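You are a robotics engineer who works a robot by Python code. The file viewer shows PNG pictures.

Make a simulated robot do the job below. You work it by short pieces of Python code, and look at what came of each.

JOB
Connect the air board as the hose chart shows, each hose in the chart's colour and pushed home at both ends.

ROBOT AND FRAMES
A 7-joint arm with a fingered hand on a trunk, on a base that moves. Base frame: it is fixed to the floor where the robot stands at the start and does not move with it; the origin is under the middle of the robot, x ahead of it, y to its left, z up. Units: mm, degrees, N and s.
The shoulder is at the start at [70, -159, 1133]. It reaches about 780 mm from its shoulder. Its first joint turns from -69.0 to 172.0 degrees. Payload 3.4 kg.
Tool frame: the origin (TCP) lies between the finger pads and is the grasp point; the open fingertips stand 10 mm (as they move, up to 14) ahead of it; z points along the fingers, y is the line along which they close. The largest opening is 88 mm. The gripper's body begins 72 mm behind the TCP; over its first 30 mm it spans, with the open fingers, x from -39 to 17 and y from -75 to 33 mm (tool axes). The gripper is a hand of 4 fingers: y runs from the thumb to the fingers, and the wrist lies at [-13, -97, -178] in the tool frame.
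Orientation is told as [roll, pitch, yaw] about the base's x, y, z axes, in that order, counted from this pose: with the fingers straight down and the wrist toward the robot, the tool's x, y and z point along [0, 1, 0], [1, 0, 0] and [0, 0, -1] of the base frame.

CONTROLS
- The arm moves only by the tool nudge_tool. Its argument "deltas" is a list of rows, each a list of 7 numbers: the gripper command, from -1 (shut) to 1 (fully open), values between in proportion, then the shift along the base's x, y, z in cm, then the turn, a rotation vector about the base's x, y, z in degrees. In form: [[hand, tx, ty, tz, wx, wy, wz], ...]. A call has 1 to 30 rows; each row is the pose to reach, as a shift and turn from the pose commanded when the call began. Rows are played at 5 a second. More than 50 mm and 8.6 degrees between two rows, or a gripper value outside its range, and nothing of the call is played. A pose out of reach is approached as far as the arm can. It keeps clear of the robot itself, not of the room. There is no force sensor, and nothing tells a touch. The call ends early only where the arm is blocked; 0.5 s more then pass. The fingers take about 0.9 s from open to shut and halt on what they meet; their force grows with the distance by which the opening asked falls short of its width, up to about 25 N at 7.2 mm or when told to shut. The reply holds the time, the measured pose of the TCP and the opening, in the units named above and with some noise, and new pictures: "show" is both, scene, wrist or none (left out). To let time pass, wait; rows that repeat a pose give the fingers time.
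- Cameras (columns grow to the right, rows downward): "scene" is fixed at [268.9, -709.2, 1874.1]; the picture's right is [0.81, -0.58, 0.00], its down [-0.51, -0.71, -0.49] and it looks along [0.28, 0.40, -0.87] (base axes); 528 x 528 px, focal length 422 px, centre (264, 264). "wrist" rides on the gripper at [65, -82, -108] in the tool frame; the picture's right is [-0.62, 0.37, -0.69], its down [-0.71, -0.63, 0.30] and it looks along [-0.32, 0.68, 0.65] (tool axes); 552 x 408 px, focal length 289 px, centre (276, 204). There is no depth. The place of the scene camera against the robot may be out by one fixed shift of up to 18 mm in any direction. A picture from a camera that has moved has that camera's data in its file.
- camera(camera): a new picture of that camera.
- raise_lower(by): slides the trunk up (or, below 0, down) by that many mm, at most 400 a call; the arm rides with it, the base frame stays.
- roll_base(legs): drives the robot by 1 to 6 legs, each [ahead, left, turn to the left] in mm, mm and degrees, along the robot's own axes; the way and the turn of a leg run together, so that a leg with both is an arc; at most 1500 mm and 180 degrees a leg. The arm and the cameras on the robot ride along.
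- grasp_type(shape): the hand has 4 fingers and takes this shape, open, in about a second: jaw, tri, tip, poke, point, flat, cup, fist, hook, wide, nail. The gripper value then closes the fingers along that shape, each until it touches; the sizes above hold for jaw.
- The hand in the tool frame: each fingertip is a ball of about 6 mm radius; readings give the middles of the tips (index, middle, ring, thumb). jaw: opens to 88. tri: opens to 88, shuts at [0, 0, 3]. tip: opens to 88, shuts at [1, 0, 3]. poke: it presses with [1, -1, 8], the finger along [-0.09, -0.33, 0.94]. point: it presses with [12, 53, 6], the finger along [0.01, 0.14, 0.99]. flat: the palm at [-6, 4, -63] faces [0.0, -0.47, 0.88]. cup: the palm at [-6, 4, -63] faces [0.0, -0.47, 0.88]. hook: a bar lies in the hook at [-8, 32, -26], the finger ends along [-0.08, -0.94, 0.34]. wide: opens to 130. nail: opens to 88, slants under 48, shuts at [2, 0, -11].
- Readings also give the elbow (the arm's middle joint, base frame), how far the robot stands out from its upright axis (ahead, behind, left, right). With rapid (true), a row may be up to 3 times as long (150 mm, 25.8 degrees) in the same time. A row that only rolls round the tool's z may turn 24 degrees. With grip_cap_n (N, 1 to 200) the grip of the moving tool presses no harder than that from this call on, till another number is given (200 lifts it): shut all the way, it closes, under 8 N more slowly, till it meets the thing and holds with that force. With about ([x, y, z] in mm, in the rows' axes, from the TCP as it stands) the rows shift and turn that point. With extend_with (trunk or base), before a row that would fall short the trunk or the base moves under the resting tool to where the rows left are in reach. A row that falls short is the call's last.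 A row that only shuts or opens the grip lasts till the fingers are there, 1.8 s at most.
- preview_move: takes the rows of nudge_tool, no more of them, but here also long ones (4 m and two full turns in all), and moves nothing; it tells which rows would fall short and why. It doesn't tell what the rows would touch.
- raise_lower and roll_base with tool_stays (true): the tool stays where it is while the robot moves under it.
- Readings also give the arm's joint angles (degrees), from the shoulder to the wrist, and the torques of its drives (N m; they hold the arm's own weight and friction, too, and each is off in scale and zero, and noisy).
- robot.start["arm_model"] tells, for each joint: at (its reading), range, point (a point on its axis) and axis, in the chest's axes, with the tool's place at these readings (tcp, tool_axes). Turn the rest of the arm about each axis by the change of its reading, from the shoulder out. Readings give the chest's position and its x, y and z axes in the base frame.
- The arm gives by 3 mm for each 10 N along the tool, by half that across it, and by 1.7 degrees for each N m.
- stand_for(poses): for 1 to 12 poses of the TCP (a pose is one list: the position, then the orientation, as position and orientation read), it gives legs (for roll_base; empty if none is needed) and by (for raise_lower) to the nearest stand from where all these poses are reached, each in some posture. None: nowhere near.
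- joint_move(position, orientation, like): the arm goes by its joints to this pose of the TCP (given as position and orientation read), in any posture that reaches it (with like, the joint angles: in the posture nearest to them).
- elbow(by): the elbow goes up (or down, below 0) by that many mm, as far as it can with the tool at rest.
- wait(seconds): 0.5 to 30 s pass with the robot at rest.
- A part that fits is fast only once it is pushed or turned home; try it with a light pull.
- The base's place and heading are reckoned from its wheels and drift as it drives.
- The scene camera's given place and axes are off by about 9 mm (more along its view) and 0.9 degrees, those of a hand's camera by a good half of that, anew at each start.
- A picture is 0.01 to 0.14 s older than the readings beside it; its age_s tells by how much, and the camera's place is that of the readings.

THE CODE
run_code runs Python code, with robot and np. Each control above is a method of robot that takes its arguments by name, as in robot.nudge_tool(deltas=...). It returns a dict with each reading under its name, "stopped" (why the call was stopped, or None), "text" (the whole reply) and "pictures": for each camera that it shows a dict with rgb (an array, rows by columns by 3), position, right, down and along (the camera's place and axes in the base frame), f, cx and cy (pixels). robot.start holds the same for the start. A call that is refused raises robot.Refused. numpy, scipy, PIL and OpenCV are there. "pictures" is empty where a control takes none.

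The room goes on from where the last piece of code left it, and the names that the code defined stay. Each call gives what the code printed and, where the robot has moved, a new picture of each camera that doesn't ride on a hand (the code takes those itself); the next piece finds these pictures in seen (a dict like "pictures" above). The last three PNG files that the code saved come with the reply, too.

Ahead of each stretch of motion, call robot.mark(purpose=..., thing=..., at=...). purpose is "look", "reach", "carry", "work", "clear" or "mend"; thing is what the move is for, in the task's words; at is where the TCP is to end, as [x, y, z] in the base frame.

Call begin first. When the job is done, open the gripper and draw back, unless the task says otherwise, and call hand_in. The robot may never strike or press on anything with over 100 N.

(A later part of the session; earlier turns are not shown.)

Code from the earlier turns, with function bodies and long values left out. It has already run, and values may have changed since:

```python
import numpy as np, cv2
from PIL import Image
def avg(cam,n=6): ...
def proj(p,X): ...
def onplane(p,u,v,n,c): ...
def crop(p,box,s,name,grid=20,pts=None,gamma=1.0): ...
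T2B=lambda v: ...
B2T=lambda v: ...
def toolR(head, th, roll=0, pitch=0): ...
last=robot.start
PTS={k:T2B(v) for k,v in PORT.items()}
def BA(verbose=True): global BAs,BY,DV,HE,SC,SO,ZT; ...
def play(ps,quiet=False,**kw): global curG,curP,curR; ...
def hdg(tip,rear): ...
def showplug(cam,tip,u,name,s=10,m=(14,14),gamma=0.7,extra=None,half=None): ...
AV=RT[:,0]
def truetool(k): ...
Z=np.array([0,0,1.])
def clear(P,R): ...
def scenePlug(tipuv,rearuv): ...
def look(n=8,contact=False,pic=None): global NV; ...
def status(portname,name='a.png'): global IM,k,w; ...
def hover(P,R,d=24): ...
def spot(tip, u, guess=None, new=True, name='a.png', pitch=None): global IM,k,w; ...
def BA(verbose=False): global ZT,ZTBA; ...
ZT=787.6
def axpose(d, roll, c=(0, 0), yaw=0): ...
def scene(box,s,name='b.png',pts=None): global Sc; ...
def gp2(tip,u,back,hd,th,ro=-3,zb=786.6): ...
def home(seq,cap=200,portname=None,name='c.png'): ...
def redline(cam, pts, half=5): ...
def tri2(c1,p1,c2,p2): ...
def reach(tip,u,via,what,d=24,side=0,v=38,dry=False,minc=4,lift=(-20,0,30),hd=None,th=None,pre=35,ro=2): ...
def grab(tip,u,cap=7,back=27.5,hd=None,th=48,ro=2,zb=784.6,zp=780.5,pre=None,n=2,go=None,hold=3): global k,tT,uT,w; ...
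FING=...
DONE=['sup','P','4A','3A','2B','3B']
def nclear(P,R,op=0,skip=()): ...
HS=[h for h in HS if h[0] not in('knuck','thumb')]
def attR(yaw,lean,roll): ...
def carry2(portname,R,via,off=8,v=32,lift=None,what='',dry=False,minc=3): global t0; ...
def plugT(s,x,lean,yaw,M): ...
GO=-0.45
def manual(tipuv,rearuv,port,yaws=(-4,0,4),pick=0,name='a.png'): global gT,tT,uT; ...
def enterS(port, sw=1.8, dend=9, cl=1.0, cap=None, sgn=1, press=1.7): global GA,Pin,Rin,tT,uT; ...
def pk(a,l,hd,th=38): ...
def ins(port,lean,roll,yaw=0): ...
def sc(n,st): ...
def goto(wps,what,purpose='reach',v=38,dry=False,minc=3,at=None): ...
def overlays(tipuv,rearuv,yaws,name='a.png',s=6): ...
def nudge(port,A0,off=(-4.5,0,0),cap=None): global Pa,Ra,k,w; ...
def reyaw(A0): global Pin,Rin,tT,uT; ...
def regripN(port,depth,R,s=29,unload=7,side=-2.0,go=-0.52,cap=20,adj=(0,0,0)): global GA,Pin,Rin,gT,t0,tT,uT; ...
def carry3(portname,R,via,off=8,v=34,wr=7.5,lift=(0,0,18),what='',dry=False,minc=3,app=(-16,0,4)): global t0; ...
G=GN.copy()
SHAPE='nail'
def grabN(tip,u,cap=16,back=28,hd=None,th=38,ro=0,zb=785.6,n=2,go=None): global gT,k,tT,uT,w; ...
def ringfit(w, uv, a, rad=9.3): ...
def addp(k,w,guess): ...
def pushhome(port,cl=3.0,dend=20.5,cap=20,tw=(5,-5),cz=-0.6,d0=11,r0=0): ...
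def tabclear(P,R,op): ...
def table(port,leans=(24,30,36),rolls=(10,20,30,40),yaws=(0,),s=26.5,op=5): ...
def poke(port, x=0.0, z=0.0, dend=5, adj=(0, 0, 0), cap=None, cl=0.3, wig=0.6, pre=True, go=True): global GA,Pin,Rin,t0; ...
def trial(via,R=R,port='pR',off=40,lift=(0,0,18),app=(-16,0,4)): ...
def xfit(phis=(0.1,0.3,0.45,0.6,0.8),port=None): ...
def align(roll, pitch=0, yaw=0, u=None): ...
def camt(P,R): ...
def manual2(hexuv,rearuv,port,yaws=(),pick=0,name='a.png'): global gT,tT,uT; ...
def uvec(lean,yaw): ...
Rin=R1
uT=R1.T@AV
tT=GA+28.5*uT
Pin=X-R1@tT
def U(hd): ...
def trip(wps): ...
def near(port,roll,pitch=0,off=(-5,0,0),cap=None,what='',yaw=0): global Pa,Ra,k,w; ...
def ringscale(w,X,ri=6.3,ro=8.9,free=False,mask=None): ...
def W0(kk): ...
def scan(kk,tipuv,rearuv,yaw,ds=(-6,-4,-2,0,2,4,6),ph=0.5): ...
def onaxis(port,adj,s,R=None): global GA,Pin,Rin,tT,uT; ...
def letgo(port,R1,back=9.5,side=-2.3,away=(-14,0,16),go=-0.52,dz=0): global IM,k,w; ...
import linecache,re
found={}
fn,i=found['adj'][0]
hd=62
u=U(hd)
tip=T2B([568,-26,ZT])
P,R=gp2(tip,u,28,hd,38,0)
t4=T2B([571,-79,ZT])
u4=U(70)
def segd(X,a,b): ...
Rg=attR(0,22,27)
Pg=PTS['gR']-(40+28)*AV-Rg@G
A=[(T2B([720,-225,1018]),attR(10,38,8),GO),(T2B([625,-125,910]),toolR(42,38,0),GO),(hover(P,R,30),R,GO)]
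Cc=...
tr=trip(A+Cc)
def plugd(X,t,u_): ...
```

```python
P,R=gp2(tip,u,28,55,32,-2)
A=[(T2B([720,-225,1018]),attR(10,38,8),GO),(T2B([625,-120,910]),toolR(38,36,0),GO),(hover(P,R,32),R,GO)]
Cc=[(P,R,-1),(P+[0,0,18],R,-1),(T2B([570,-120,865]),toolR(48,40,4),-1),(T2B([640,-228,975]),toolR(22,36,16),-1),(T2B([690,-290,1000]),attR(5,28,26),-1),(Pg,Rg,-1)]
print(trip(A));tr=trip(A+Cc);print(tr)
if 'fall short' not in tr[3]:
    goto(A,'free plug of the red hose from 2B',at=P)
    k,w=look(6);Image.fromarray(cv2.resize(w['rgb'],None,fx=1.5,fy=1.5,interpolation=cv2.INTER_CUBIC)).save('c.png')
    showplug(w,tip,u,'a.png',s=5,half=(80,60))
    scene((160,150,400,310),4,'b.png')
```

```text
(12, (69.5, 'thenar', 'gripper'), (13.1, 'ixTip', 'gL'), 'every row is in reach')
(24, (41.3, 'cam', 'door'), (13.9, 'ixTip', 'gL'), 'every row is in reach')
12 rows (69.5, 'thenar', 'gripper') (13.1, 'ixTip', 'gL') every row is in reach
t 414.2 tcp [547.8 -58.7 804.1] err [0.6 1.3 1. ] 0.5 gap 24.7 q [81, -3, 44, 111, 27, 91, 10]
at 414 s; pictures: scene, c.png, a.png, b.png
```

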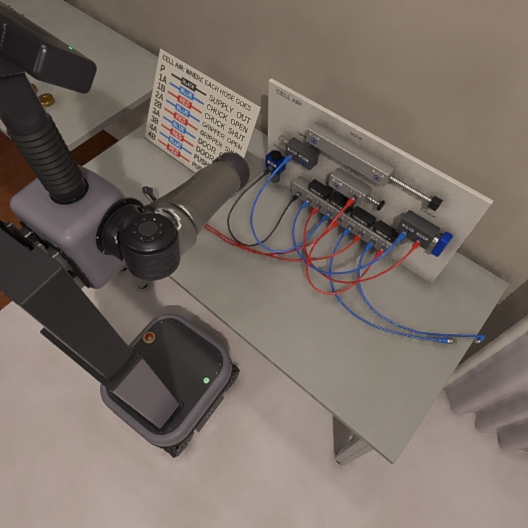

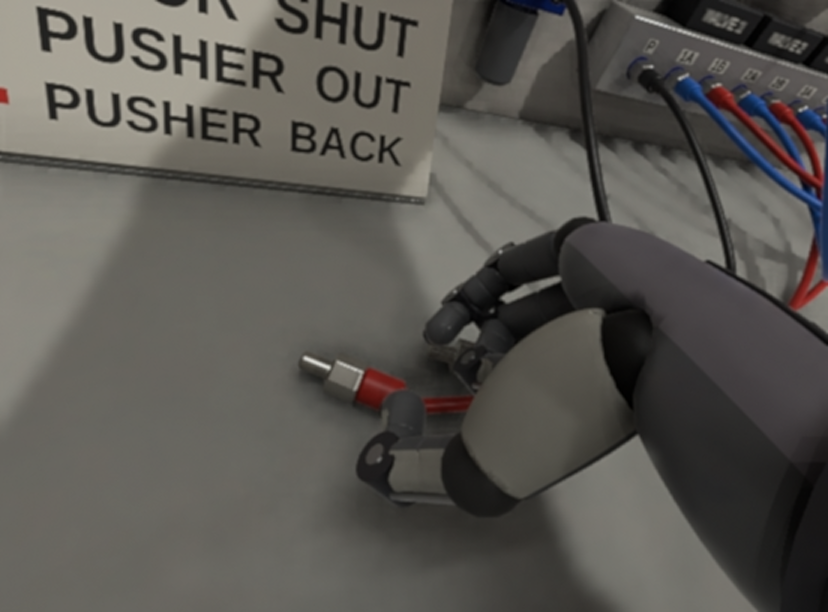

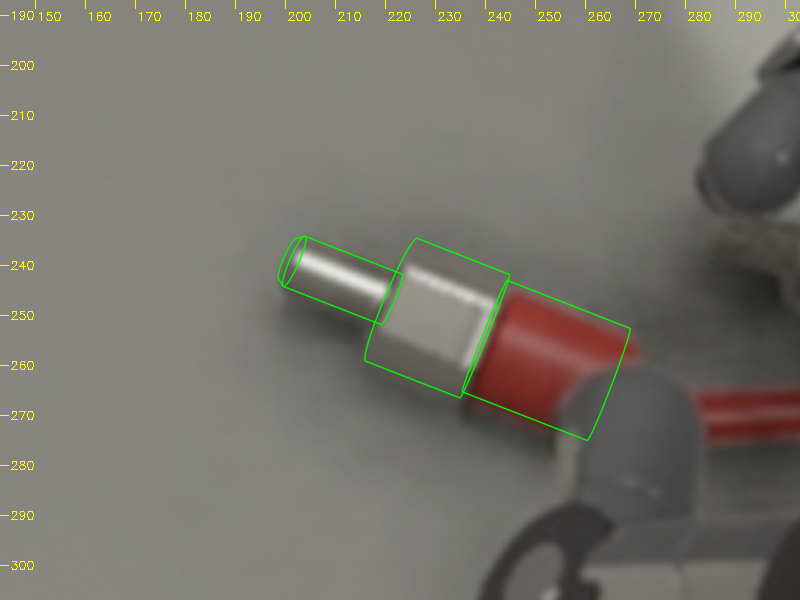

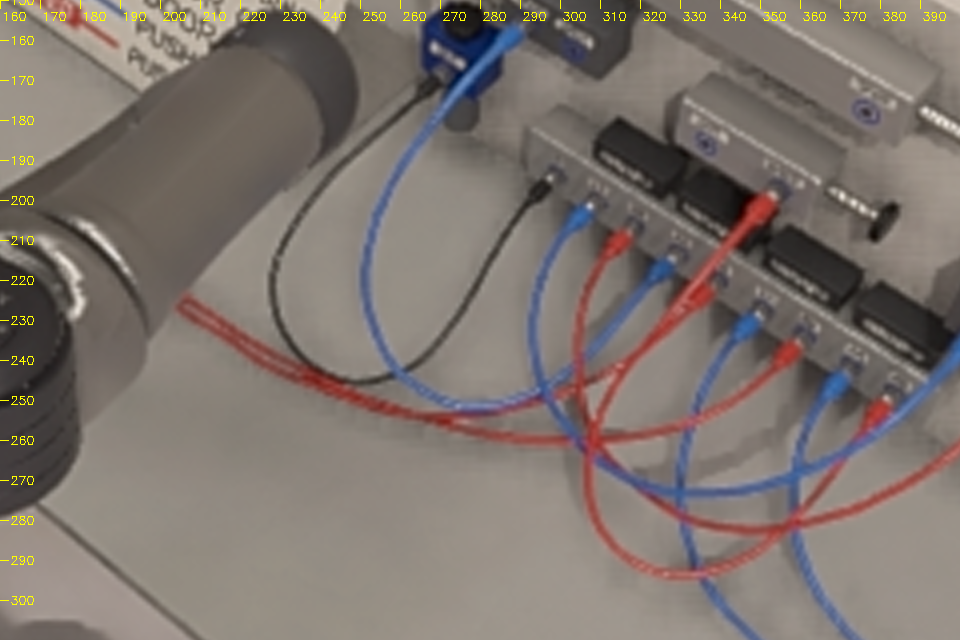

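```python
tip,u=spot(tip,u,new=False,name='b.png')
if grabN(tip,u,cap=18,back=28.5,hd=hdg(tip,tip-u)-6,th=33,ro=-2,zb=785.8):
    via=[([570,-120,865],toolR(48,40,4)),([640,-228,975],toolR(22,36,16)),([690,-290,1000],attR(5,28,26))]
    carry3('gR',attR(0,24,27),via,off=40,what='free plug of the red hose from 2B')
    k,w=look(10);Image.fromarray(cv2.resize(w['rgb'],None,fx=1.8,fy=1.8,interpolation=cv2.INTER_CUBIC)).save('c.png')
    Pa,Ra=truetool(k);showplug(w,Pa+Ra@tT,Ra@uT,'a.png',s=9,half=(56,48),gamma=0.6)
    print({p:proj(w,PTS[p]).round(1) for p in ('gL','gR','dL','pL')},last['fingertips'],B2T(last['elbow']))
    scene((160,150,400,310),4,'b.png')
```

```text
plug [568.  -26.3 787.6] hd 61.0 moved [ 0.  -0.3  0. ] fit 0.11 pitch 0.6
defl [ 0.2 -2.2  1.2] [  2.4   7.9 -10.5] [  1.1 -11.7 -11. ]
14 rows (45.2, 'cam', 'door') (31.1, 'thIP', 'gL') every row is in reach
t 420.6 tcp [ 727.4 -294.   977.7] err [-0.1 -0.4  1. ] 0.2 gap 5.8 q [113, 49, 55, 110, 75, 72, -9]
held
{'gL': array([103.2, 243.7]), 'gR': array([159.6, 172.3]), 'dL': array([127.1, -87.6]), 'pL': array([276.6,  33.9])} [[3.4, 7.5, -10.9], [-7.7, -3.5, -48.7], [-21.4, -5.4, -54.9], [1.1, -11.7, -11.0]] [ 481.13584584 -501.24471853 1261.2       ]
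at 421 s; pictures: scene, c.png, a.png, b.png
```

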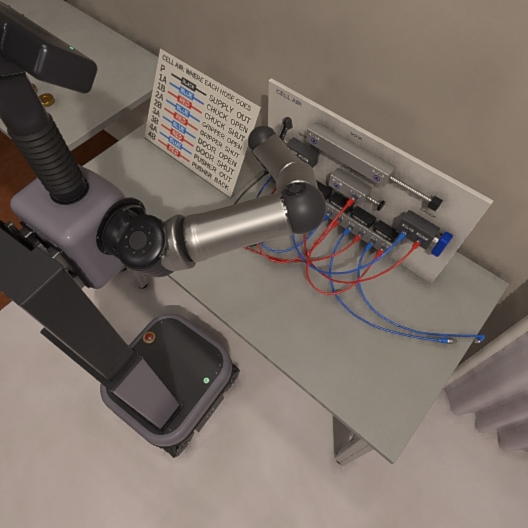

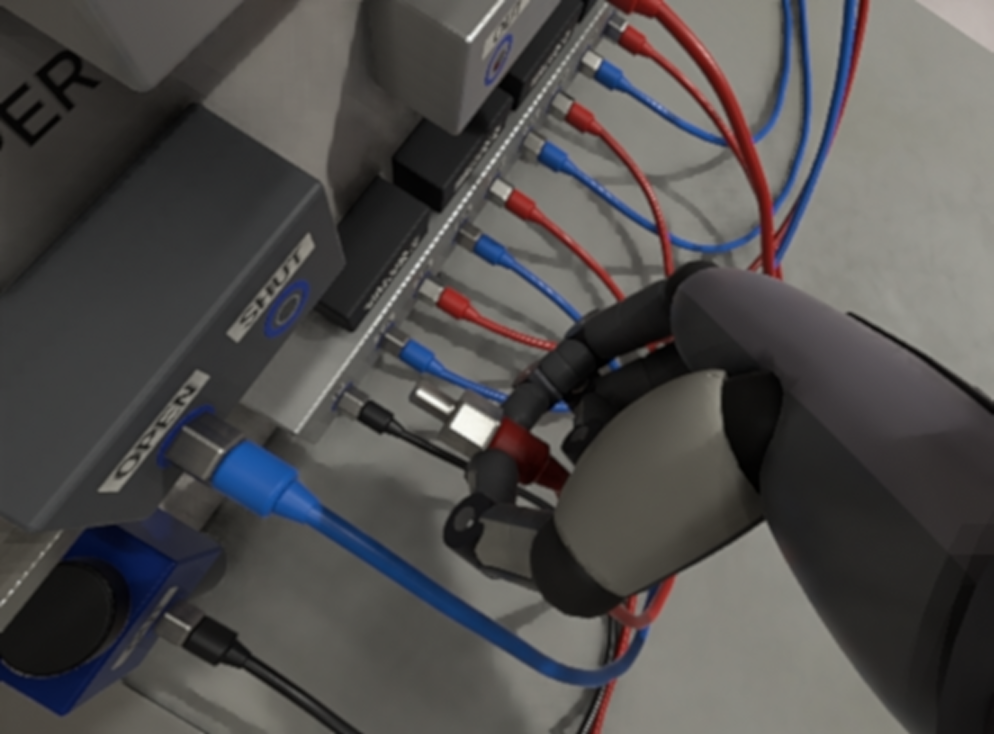

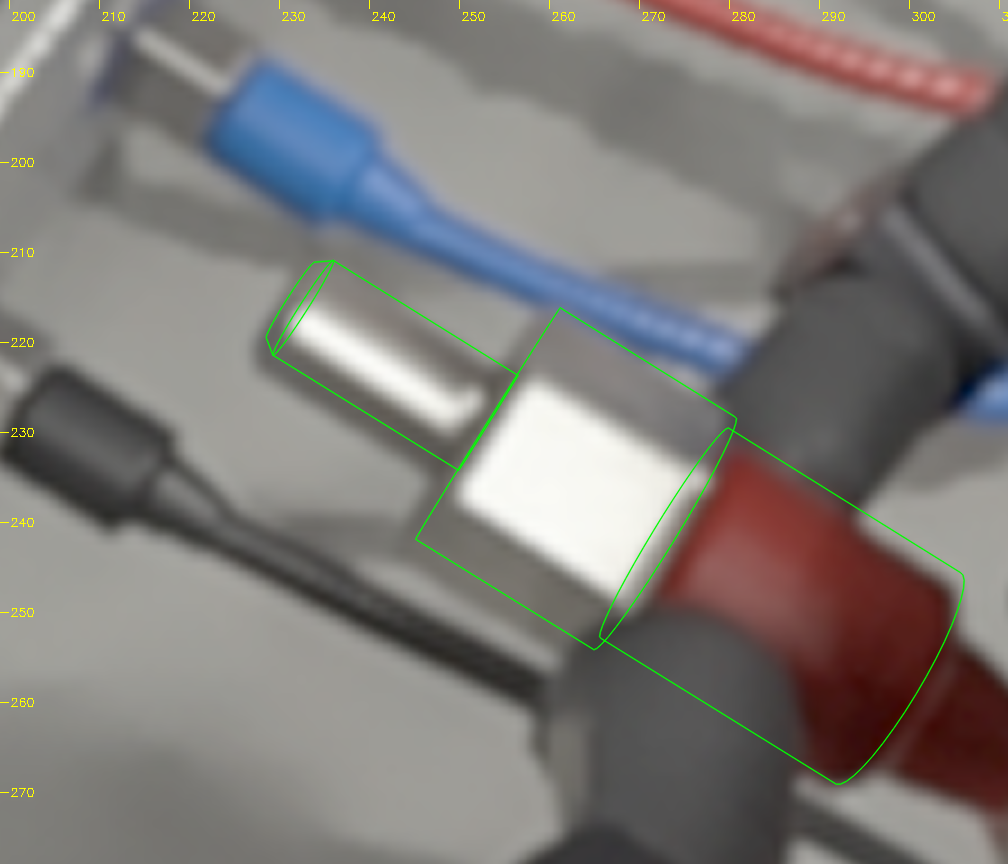

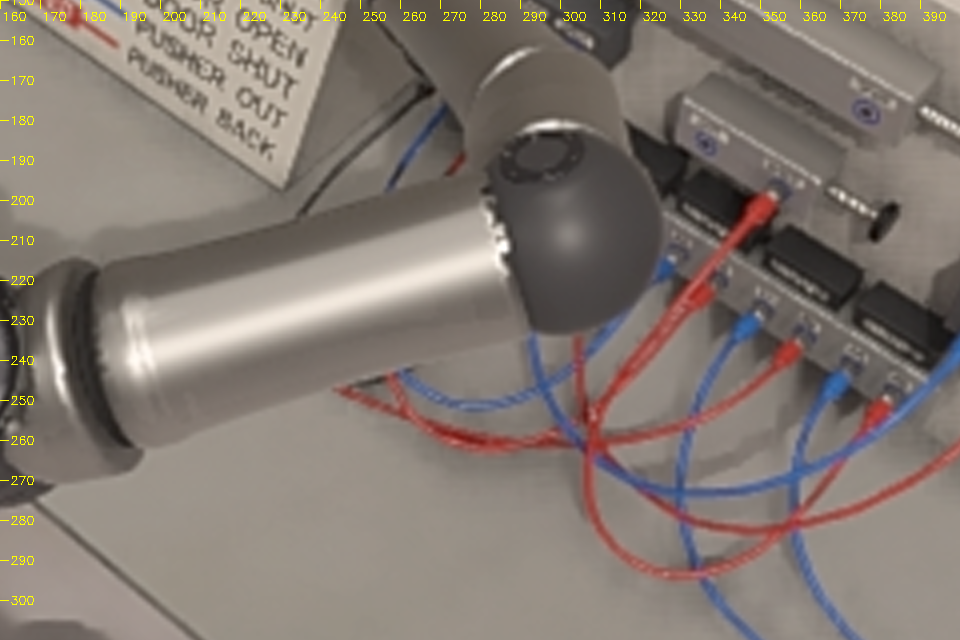

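```python
k40=k
print(ringfit(w,proj(w,PTS['gR']),793.3),ringscale(W0(k),PTS['gR'])[0],B2T(ringscale(W0(k),PTS['gR'])[2]))
manual(np.array([230.6,217.0]),np.array([297.3,256.6]),'gR',yaws=(-4,4),pick=0,name='c.png')
xfit(phis=(0.1,0.55,0.9),port='gR')
scan(k,np.array([230.6,217.0]),np.array([297.3,256.6]),0,ph=0.55)
```

```text
(array([159.80916646, 171.58298253]), np.float64(0.9292434591114557)) [-0.3068435   0.39966658  1.01436877  1.04078534] [ 793.25045799 -297.41848329  987.18505751]
yaw -4 s,x,lean [28.9 -0.8 31.6] [-0.4 -0.1  0.3  0.2] tip-port [-39.7  -0.3  -4.1] [ 0.99 -0.   -0.15]
yaw 4 s,x,lean [28.1 -0.9 20.1] [-0.6 -0.4  0.5  0.6] tip-port [-40.1   0.7   2.7] [1.   0.03 0.09]
yaw 0 s,x,lean [28.5 -0.9 25.9] [-0.8 -0.3  0.7  0.6] tip-port [-39.7   0.2  -0.7] [ 1.    0.02 -0.03]
0.1 0.34 [-40.    0.2  -1.1] [ 0.999  0.002 -0.051] yaw -1.3 lean 26.6 [-0.23  0.21 -0.59  1.32  0.5 ]
0.55 0.34 [-40.    0.2  -1.2] [ 0.999 -0.    -0.053] yaw -1.4 lean 26.7 [-0.22  0.25 -0.72  1.46  0.66]
0.9 0.34 [-40.    0.2  -1.1] [ 0.999 -0.002 -0.05 ] yaw -1.4 lean 26.5 [-0.22  0.31 -0.84  1.29  0.67]
W198 [28.5 -0.9 25.9] [(-6.0, 0.382, -1.4), (-4.0, 0.372, -1.5), (-2.0, 0.342, -1.5), (0.0, 0.335, -1.4), (2.0, 0.342, -1.5), (4.0, 0.345, -1.6), (6.0, 0.334, -1.8)]
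at 421 s; pictures: c.png
```

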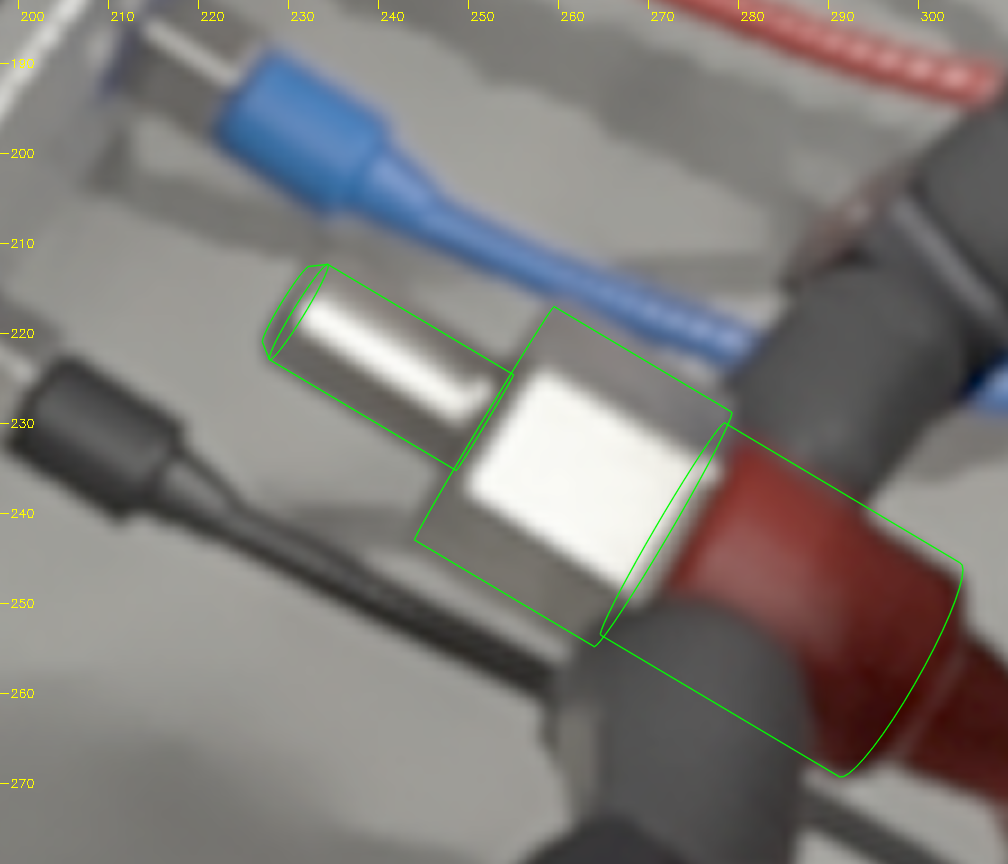

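```python
manual(np.array([230.3,217.1]),np.array([297.8,257]),'gR',yaws=(),pick=-1.2,name='c.png')
near('gR',27,0,off=(-5,0,-1.2),what='free plug of the red hose from 2B')
q,e=ringfit(w,proj(w,PTS['gR'])+[-1,0],793.8);print(q,e,tri2(W0(k40),(159.8,171.6),W0(k),q)[1],B2T(tri2(W0(k40),(159.8,171.6),W0(k),q)[0]))
xfit(phis=(0.55,),port='gR')
```

```text
yaw -1.2 s,x,lean [28.5 -0.9 27.8] [-0.4 -0.1  0.3  0.2] tip-port [-39.8   0.1  -1.8] [ 1.    0.01 -0.07]
4 (26.5, 'cam', 'door') (12.0, 'thIP', 'gL') home (18.4, 'cam', 'door') (9.2, 'thIP', 'gL') [ 785. -274. 1134.]
t 421.8 tcp [ 761.9 -293.2  976.1] err [-1.   0.2  0.5] 0.3 gap 5.8 q [111, 46, 55, 104, 72, 68, -9]
[3.4, 7.5, -10.9] [1.1, -11.7, -11.0] [-5.4  0.7 -1.8] [ 1.  0. -0.] cam [ 766.8 -274.5 1125.2] port px [221.  209.4]
[221.40861644 208.88157549] 0.7798096300133217 0.029126541836698935 [ 793.04257285 -297.29143582  987.75884874]
0.55 0.35 [-5.5  0.7 -1.5] [ 1.    -0.005  0.02 ] yaw -1.1 lean 26.6 [-0.11  0.16 -0.68 -1.1   0.65]
at 422 s; pictures: scene, c.png, a.png, b.png
```

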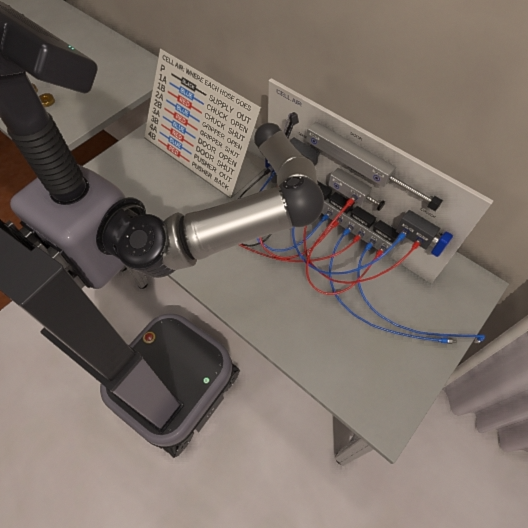

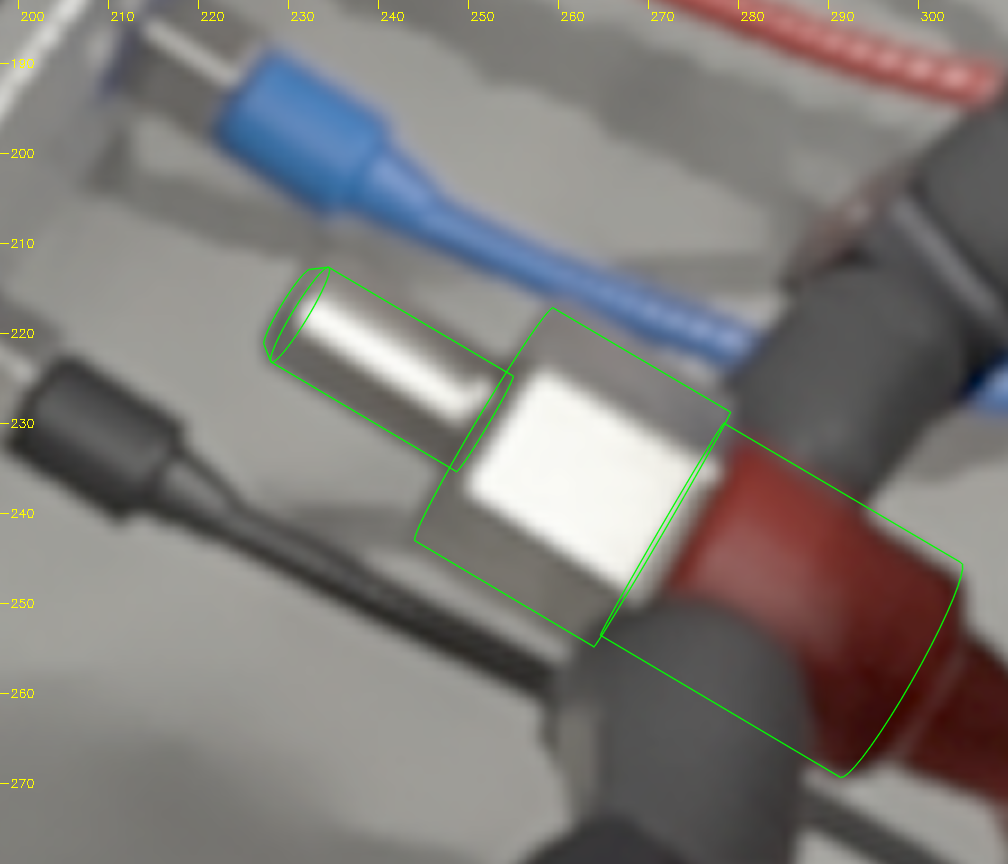

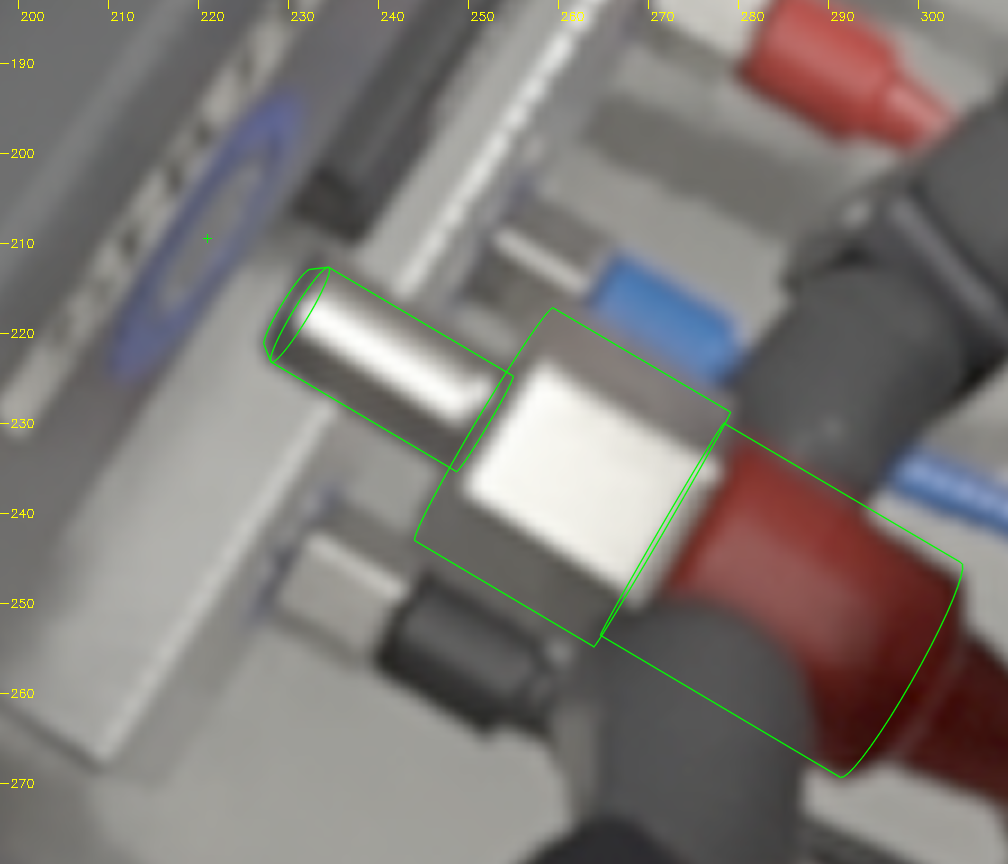

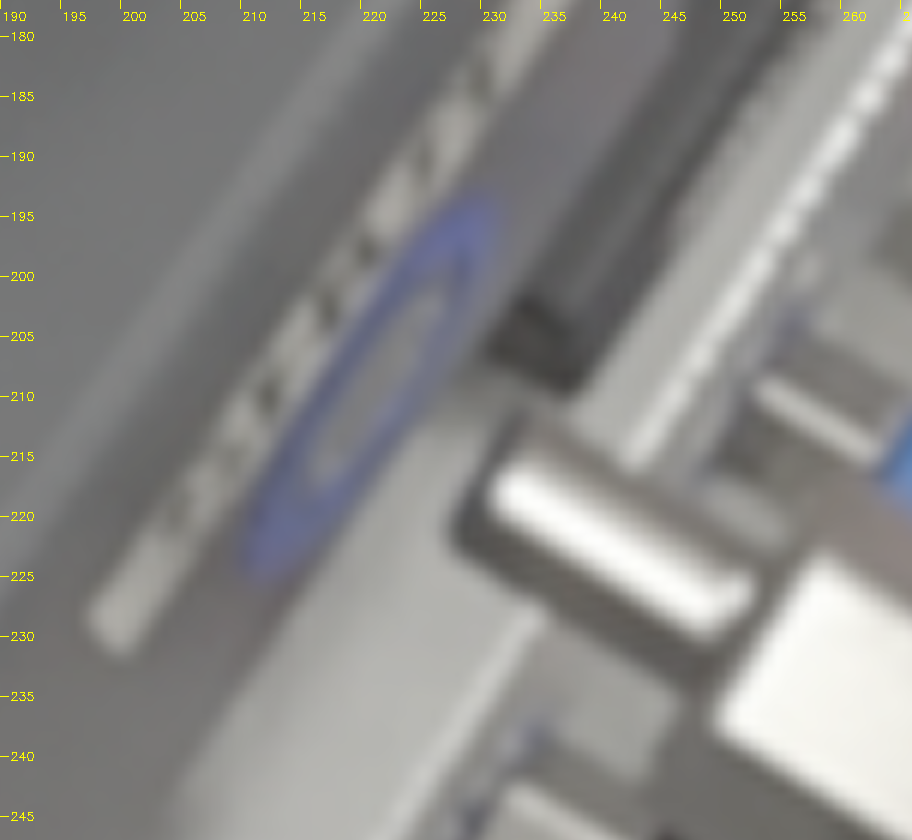

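```python
poke('gR',x=0.8,adj=(0,-0.15,0),dend=4.0,wig=1.0,cl=0.3)
crop(w,(212,196,277,250),15,'b.png',gamma=0.5,grid=5)
```

```text
gap 5.4 m [-0.   -0.16 -0.99] shift [ 5.4 -1.   1. ] clear (21.7, 'cam', 'door') (10.7, 'thIP', 'gL')
defl [-3.4 -1.3 -0.8] F [2.8 0.1 2. ] tips [  3.4   7.5 -10.9] [  1.  -11.7 -12.6] sep 19.4 tip-port [ 1.1 -1.3 -1.5]
clock 423.2
at 423 s; pictures: scene, c.png, a.png, b.png
```

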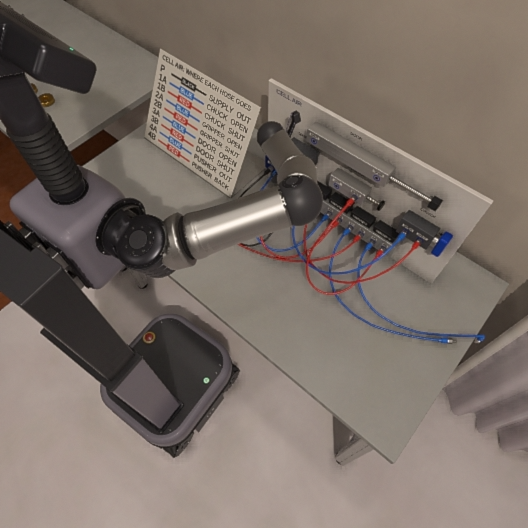

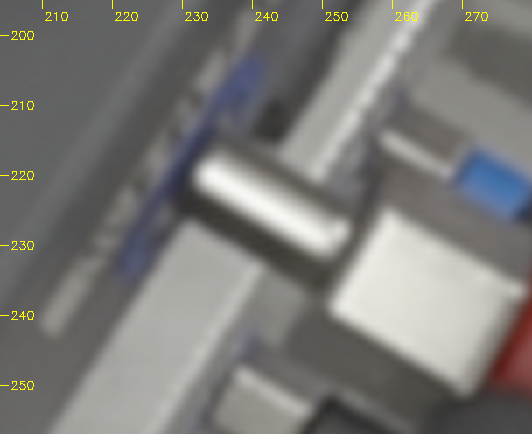

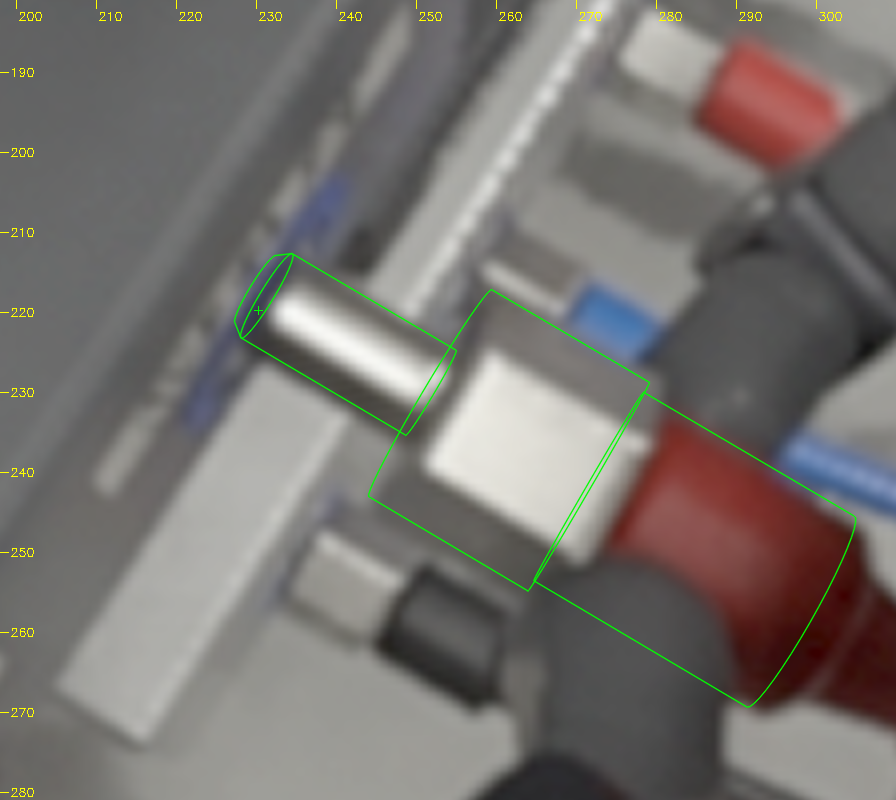

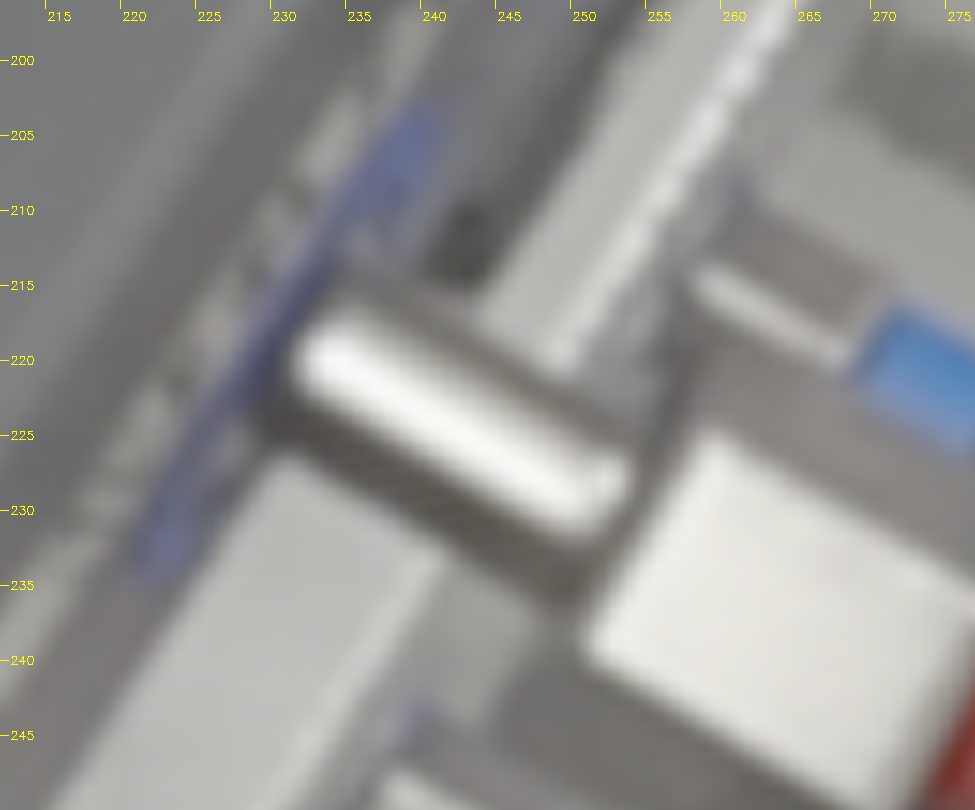

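```python
def repoke(port,x,z=0,dend=3.8,off=-1.4):
    global Pin
    X=PTS[port];mm=X-w['position'];mm-=(mm@AV)*AV;mm/=np.linalg.norm(mm);n=np.cross(mm,AV);n*=np.sign(n@Z)
    P0=Pin.copy();Pin=Pin+x*mm+z*n
    robot.mark(purpose='mend',thing='push the plug home in port '+port,at=[float(v) for v in Pin+13*AV])
    play([(P0+off*AV,Rin,-1),(P0+off*AV+0.3*(Pin-P0),Rin,-1),(Pin+off*AV,Rin,-1),(Pin+0.3*AV,Rin,-1),(Pin+1.3*AV+0.5*mm,Rin,-1),(Pin+2.4*AV-0.5*mm,Rin,-1),(Pin+dend*AV,Rin,-1)],quiet=True)
    F=status(port,'c.png');Pa,Ra=truetool(k);print('clock',last['clock'])
    showplug(w,Pa+Ra@tT,Ra@uT,'a.png',s=8,half=(56,50),gamma=0.6,extra=[proj(w,PTS[port])])
repoke('gR',1.7)
crop(w,(212,196,277,250),15,'b.png',gamma=0.5,grid=5)
```

```text
defl [-1.1 -0.9  0.8] F [2.  0.7 1.6] tips [ 3.3  7.3 -9.7] [  0.5 -12.1 -11.2] sep 19.7 tip-port [ 3.2 -1.4 -1.6]
clock 425.0
at 425 s; pictures: scene, c.png, a.png, b.png
```

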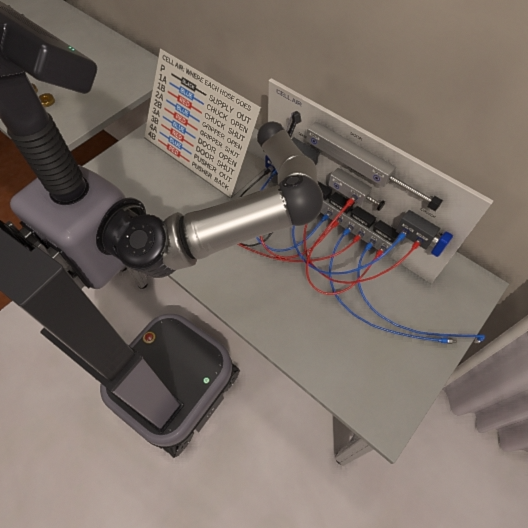

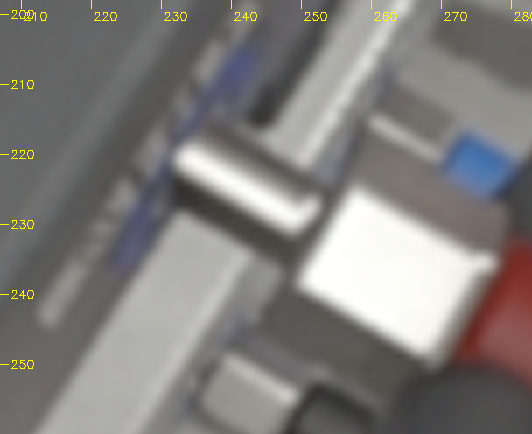

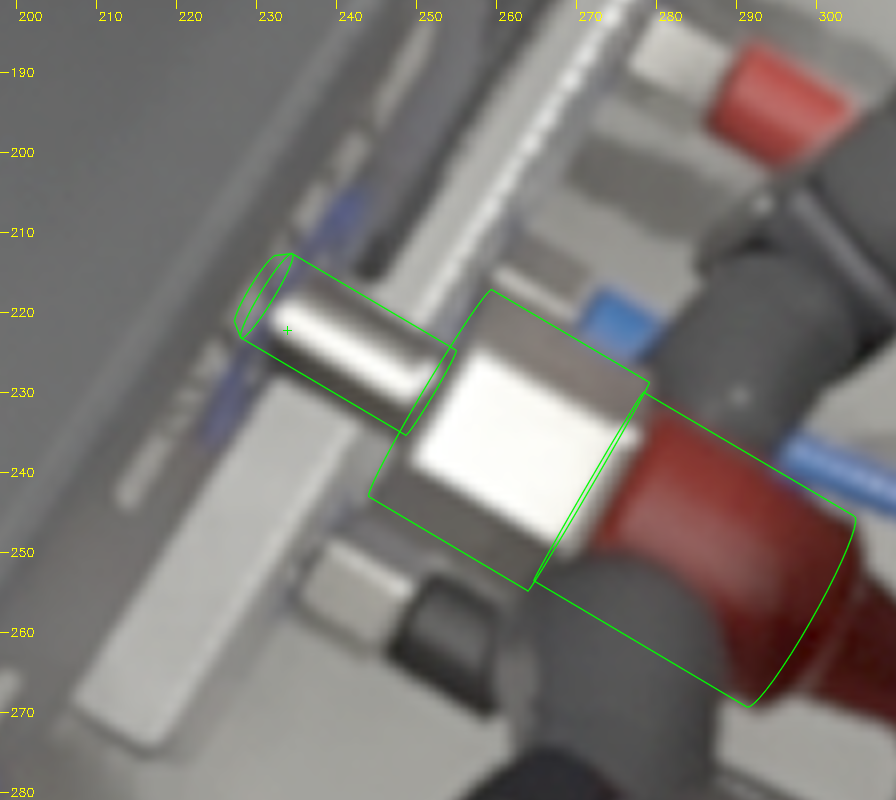

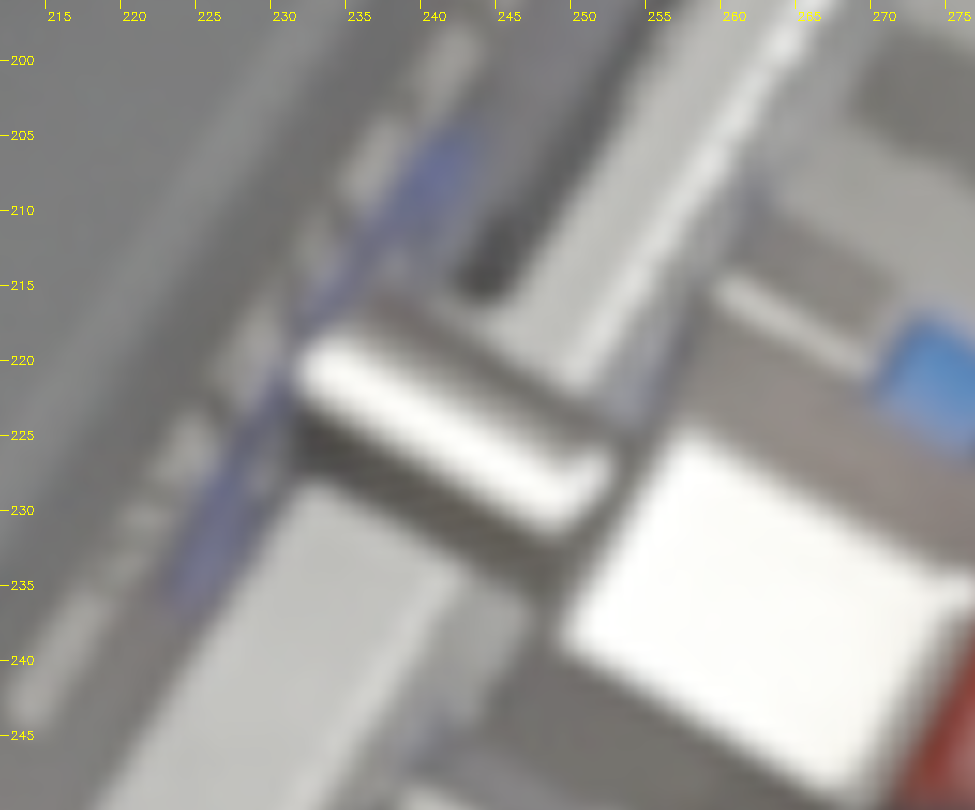

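```python
F=home([(5.5,1,0.6,0.5),(7,-1,0.9,0.9),(8.5,1,1.1,1.2),(10,0,1.3,1.5)],cap=20,portname='gR',name='b.png')
Pa,Ra=truetool(k);d=(Pa+Ra@tT-PTS['gR'])@AV;print(d)
if d>6 and F[0]<12:
    seq=[(11.5,0,1.4,1.7),(13,0,1.6,1.9),(15,3,1.8,2.1),(16.5,0,1.9,2.3),(18,-3,2.0,2.5),(20,0,2.1,2.7),(21,0,2.2,2.8)]
    print([clear(*axpose(min(d-2,13),r,(0,0))[:2])[0] for d,r,_,_ in seq])
    F=home(seq,cap=22,portname='gR');X=PTS['gR'];showplug(w,X+12.2*AV,AV,'a.png',s=8,half=(62,50),gamma=0.6,extra=[proj(w,X)]);print(last['clock'])
```

```text
defl [-4.3 -2.2 -0.5] F [4.2 1.9 4.2] tips [ 3.3  7.3 -9.7] [  1.  -12.3 -11. ] sep 19.8 tip-port [ 6.2 -1.6 -1.6]
6.242621124787928
[18.0, 17.5, 13.8, 17.0, 21.2, 17.0, 17.0]
defl [-6.7 -2.6 -1.9] F [16.1  1.4  4.4] tips [  2.5   8.4 -10. ] [  0.  -11.4 -11.8] sep 20.0 tip-port [14.8 -1.1 -1.6]
428.1
at 428 s; pictures: scene, b.png, c.png, a.png
```

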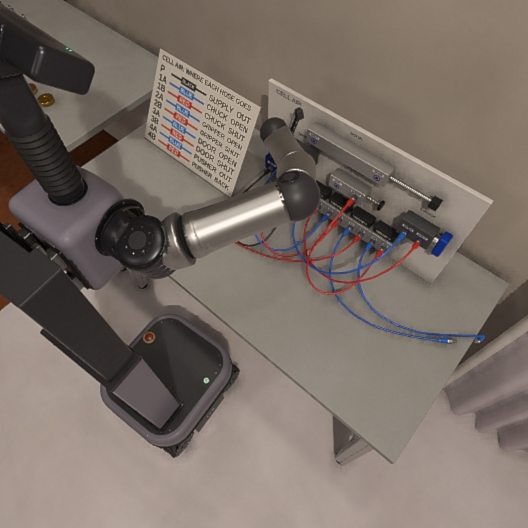

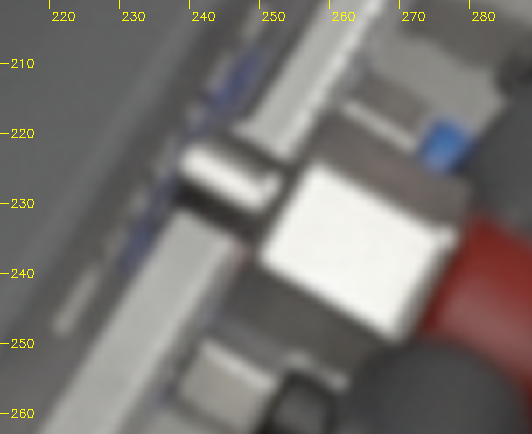

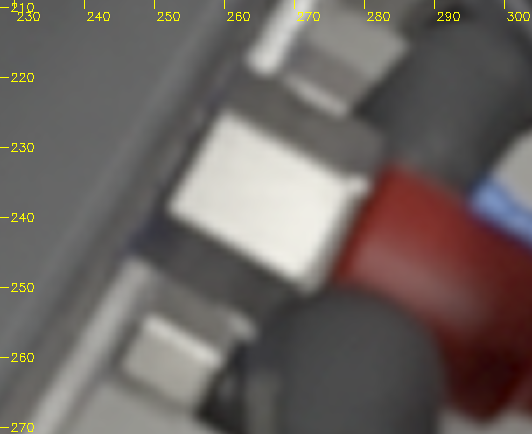

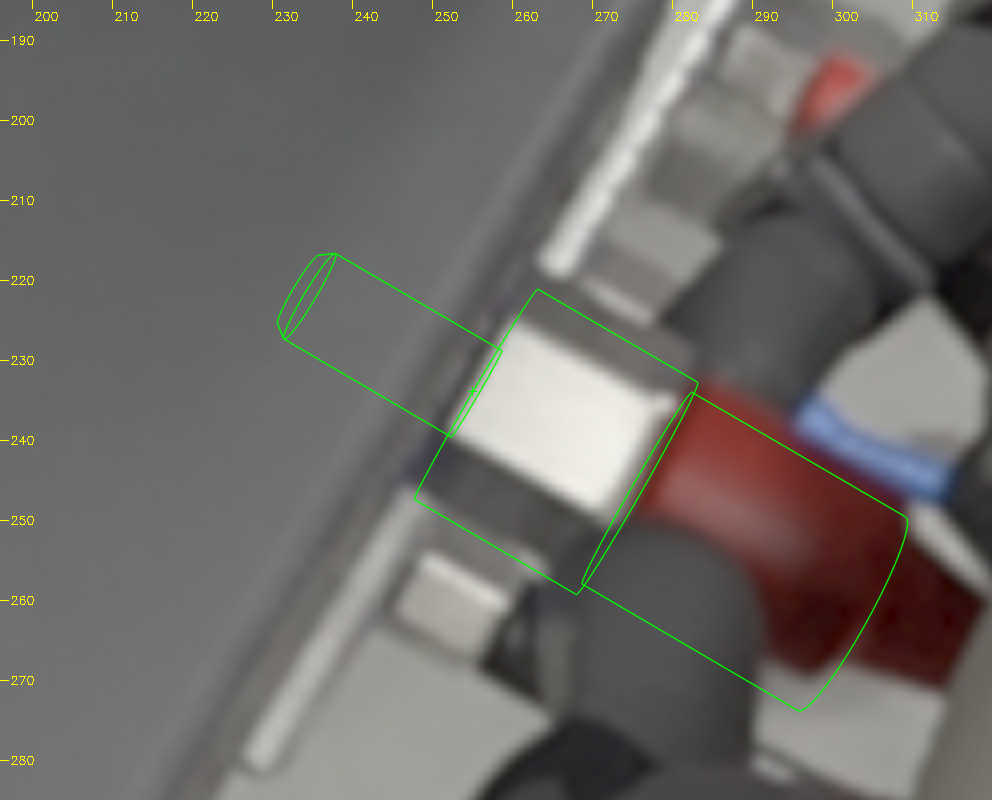

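```python
letgo('gR',attR(3,37,21),back=9.5,side=-2.0,dz=-2.3,away=(-20,-3,18));print(DONE,last['clock'],np.round(last['joint angles']))
scene((160,150,500,360),3,'b.png')
```

```text
['sup', 'P', '4A', '3A', '2B', '3B', '4B', '2A', '1B', '1A', 'cR', 'cL', 'pR', 'gL', 'gR'] 429.7 [112.  46.  53. 111.  60.  74.   3.]
at 430 s; pictures: scene, a.png, b.png
```

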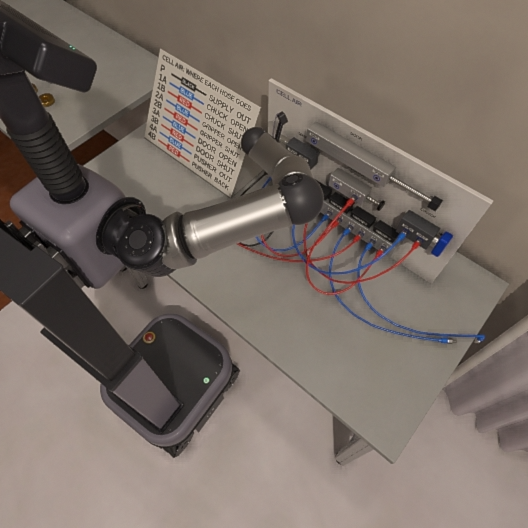

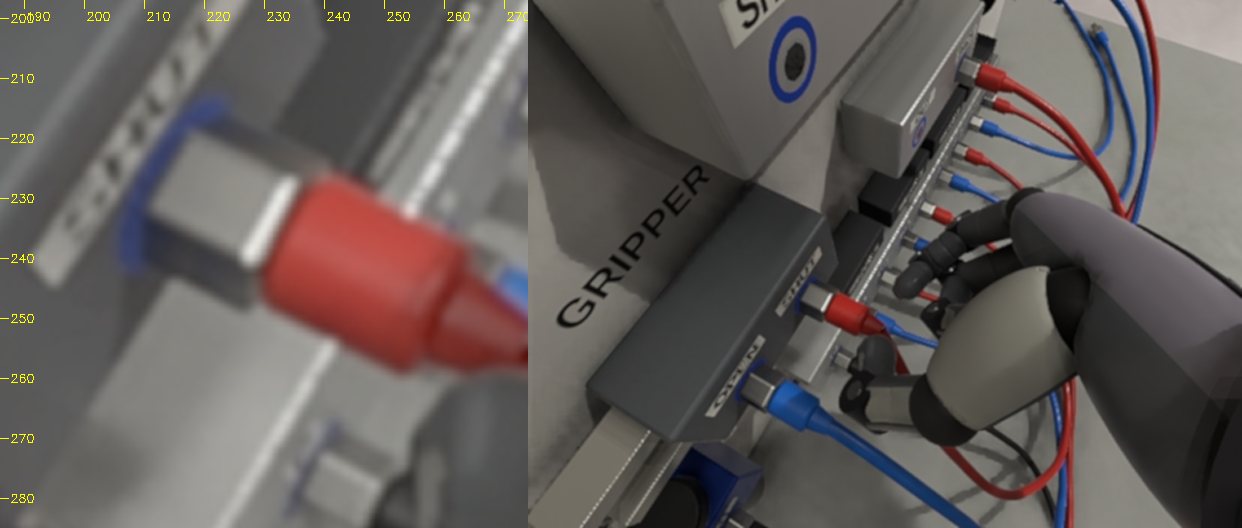

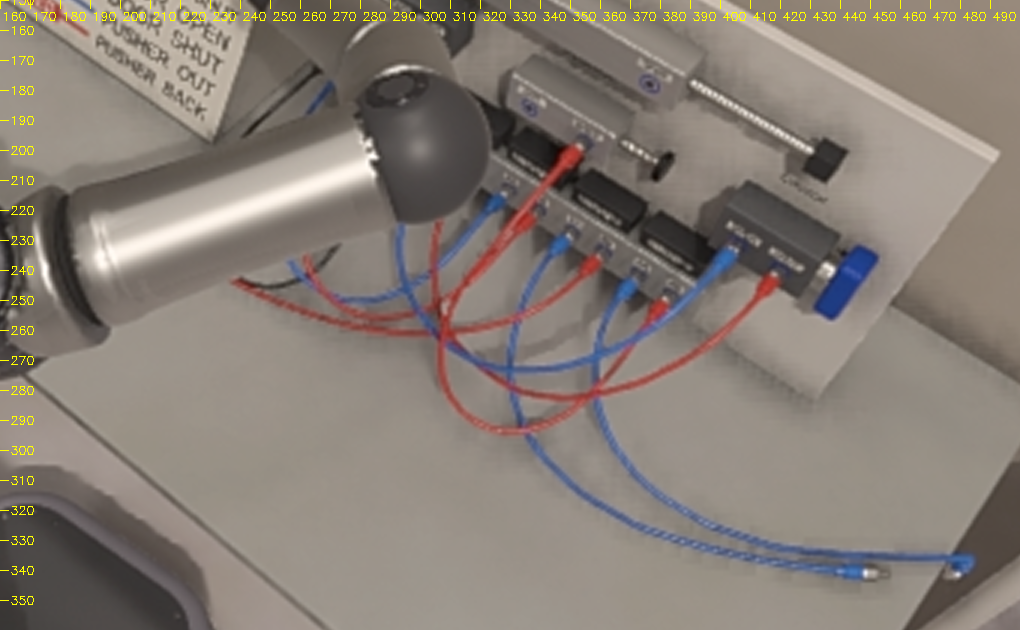

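```python
print(proj(w,PTS['dL']),proj(w,PTS['pL']))
addp(k,w,{'dL':(205,46),'pL':proj(w,PTS['pL'])})
def hclear(P,R,ports):
    out=[]
    for p in ports:
        best=(1e9,)
        for nm,c,rad in HS+[(a,b,c_) for a,b,c_,d_ in FING[SHAPE]]:
            X=P+R@np.array(c,float);d1=segd(X,PTS[p],PTS[p]-38*AV)-7-rad;d2=segd(X,PTS[p]-38*AV,PTS[p]-110*AV-12*Z)-3.5-rad
            best=min(best,(round(float(min(d1,d2)),1),nm,'plug' if d1<d2 else 'hose'))
        out.append((p,)+best)
    return out
for lean in (10,22,30):
    print('pL',lean,hclear(*ins('pL',lean,-26),['gL','gR','pR','dL','dR']),clear(*ins('pL',lean,-26)))
print('dL',hclear(*ins('dL',22,15),['gL','gR','pL','dR']));print('dR',hclear(*ins('dR',22,-10),['dL','pR','pL']))
Sa=avg('scene',16);Sc=dict(SC);Sc['rgb']=Sa['rgb'];crop(Sc,(420,315,500,360),12,'b.png',gamma=0.8,grid=10)
for uv in [(400,329),(420,333),(440,335),(460,336),(470,336),(480,337)]: print('b4',uv,B2T(onplane(SC,*uv,[0,0,1],784)).round(0))
t_,u_,h_=scenePlug((456.5,341.7),(443.5,340.6));print('b3',B2T(t_).round(0),round(h_))
```

```text
[204.01813659  50.65013452] [302.37866019 102.97711589]
dL [ 2.1 -2.6] 0.04; pL [ 0.2 -0.4] 0.17; {'dL': [793.3, -321.5, 1081.1], 'pL': [792.7, -411.7, 975.9]} [-0.03  0.22 -0.1   0.    0.01 -0.  ]
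pL 10 [('gL', 39.0, 'w2', 'plug'), ('gR', 26.2, 'w2', 'plug'), ('pR', 25.1, 'ixMid', 'plug'), ('dL', -8.0, 'w2', 'hose'), ('dR', 86.7, 'ixPIP', 'plug')] (-9.0, 'cam', 'board')
pL 22 [('gL', 39.5, 'cam', 'plug'), ('gR', 25.1, 'w2', 'hose'), ('pR', 24.5, 'ixMid', 'plug'), ('dL', -6.4, 'w2', 'hose'), ('dR', 87.0, 'ixPIP', 'plug')] (7.8, 'cam', 'door')
pL 30 [('gL', 37.8, 'wrist', 'hose'), ('gR', 20.0, 'w2', 'hose'), ('pR', 24.1, 'ixMid', 'plug'), ('dL', -2.6, 'w2', 'hose'), ('dR', 87.4, 'ixPIP', 'plug')] (9.5, 'cam', 'door')
dL [('gL', 96.9, 'thTip', 'plug'), ('gR', 85.0, 'thTip', 'plug'), ('pL', 101.1, 'ixPIP', 'plug'), ('dR', 131.9, 'ixPIP', 'plug')]
dR [('dL', 105.9, 'w2', 'plug'), ('pR', 91.0, 'thIP', 'plug'), ('pL', 109.3, 'thIP', 'plug')]
b4 (400, 329) [ 647. -761.  784.]
b4 (420, 333) [ 672. -808.  784.]
b4 (440, 335) [ 702. -852.  784.]
b4 (460, 336) [ 734. -894.  784.]
b4 (470, 336) [ 752. -915.  784.]
b4 (480, 337) [ 767. -936.  784.]
b3 [ 712. -894.  788.] -55
at 430 s; pictures: b.png
```

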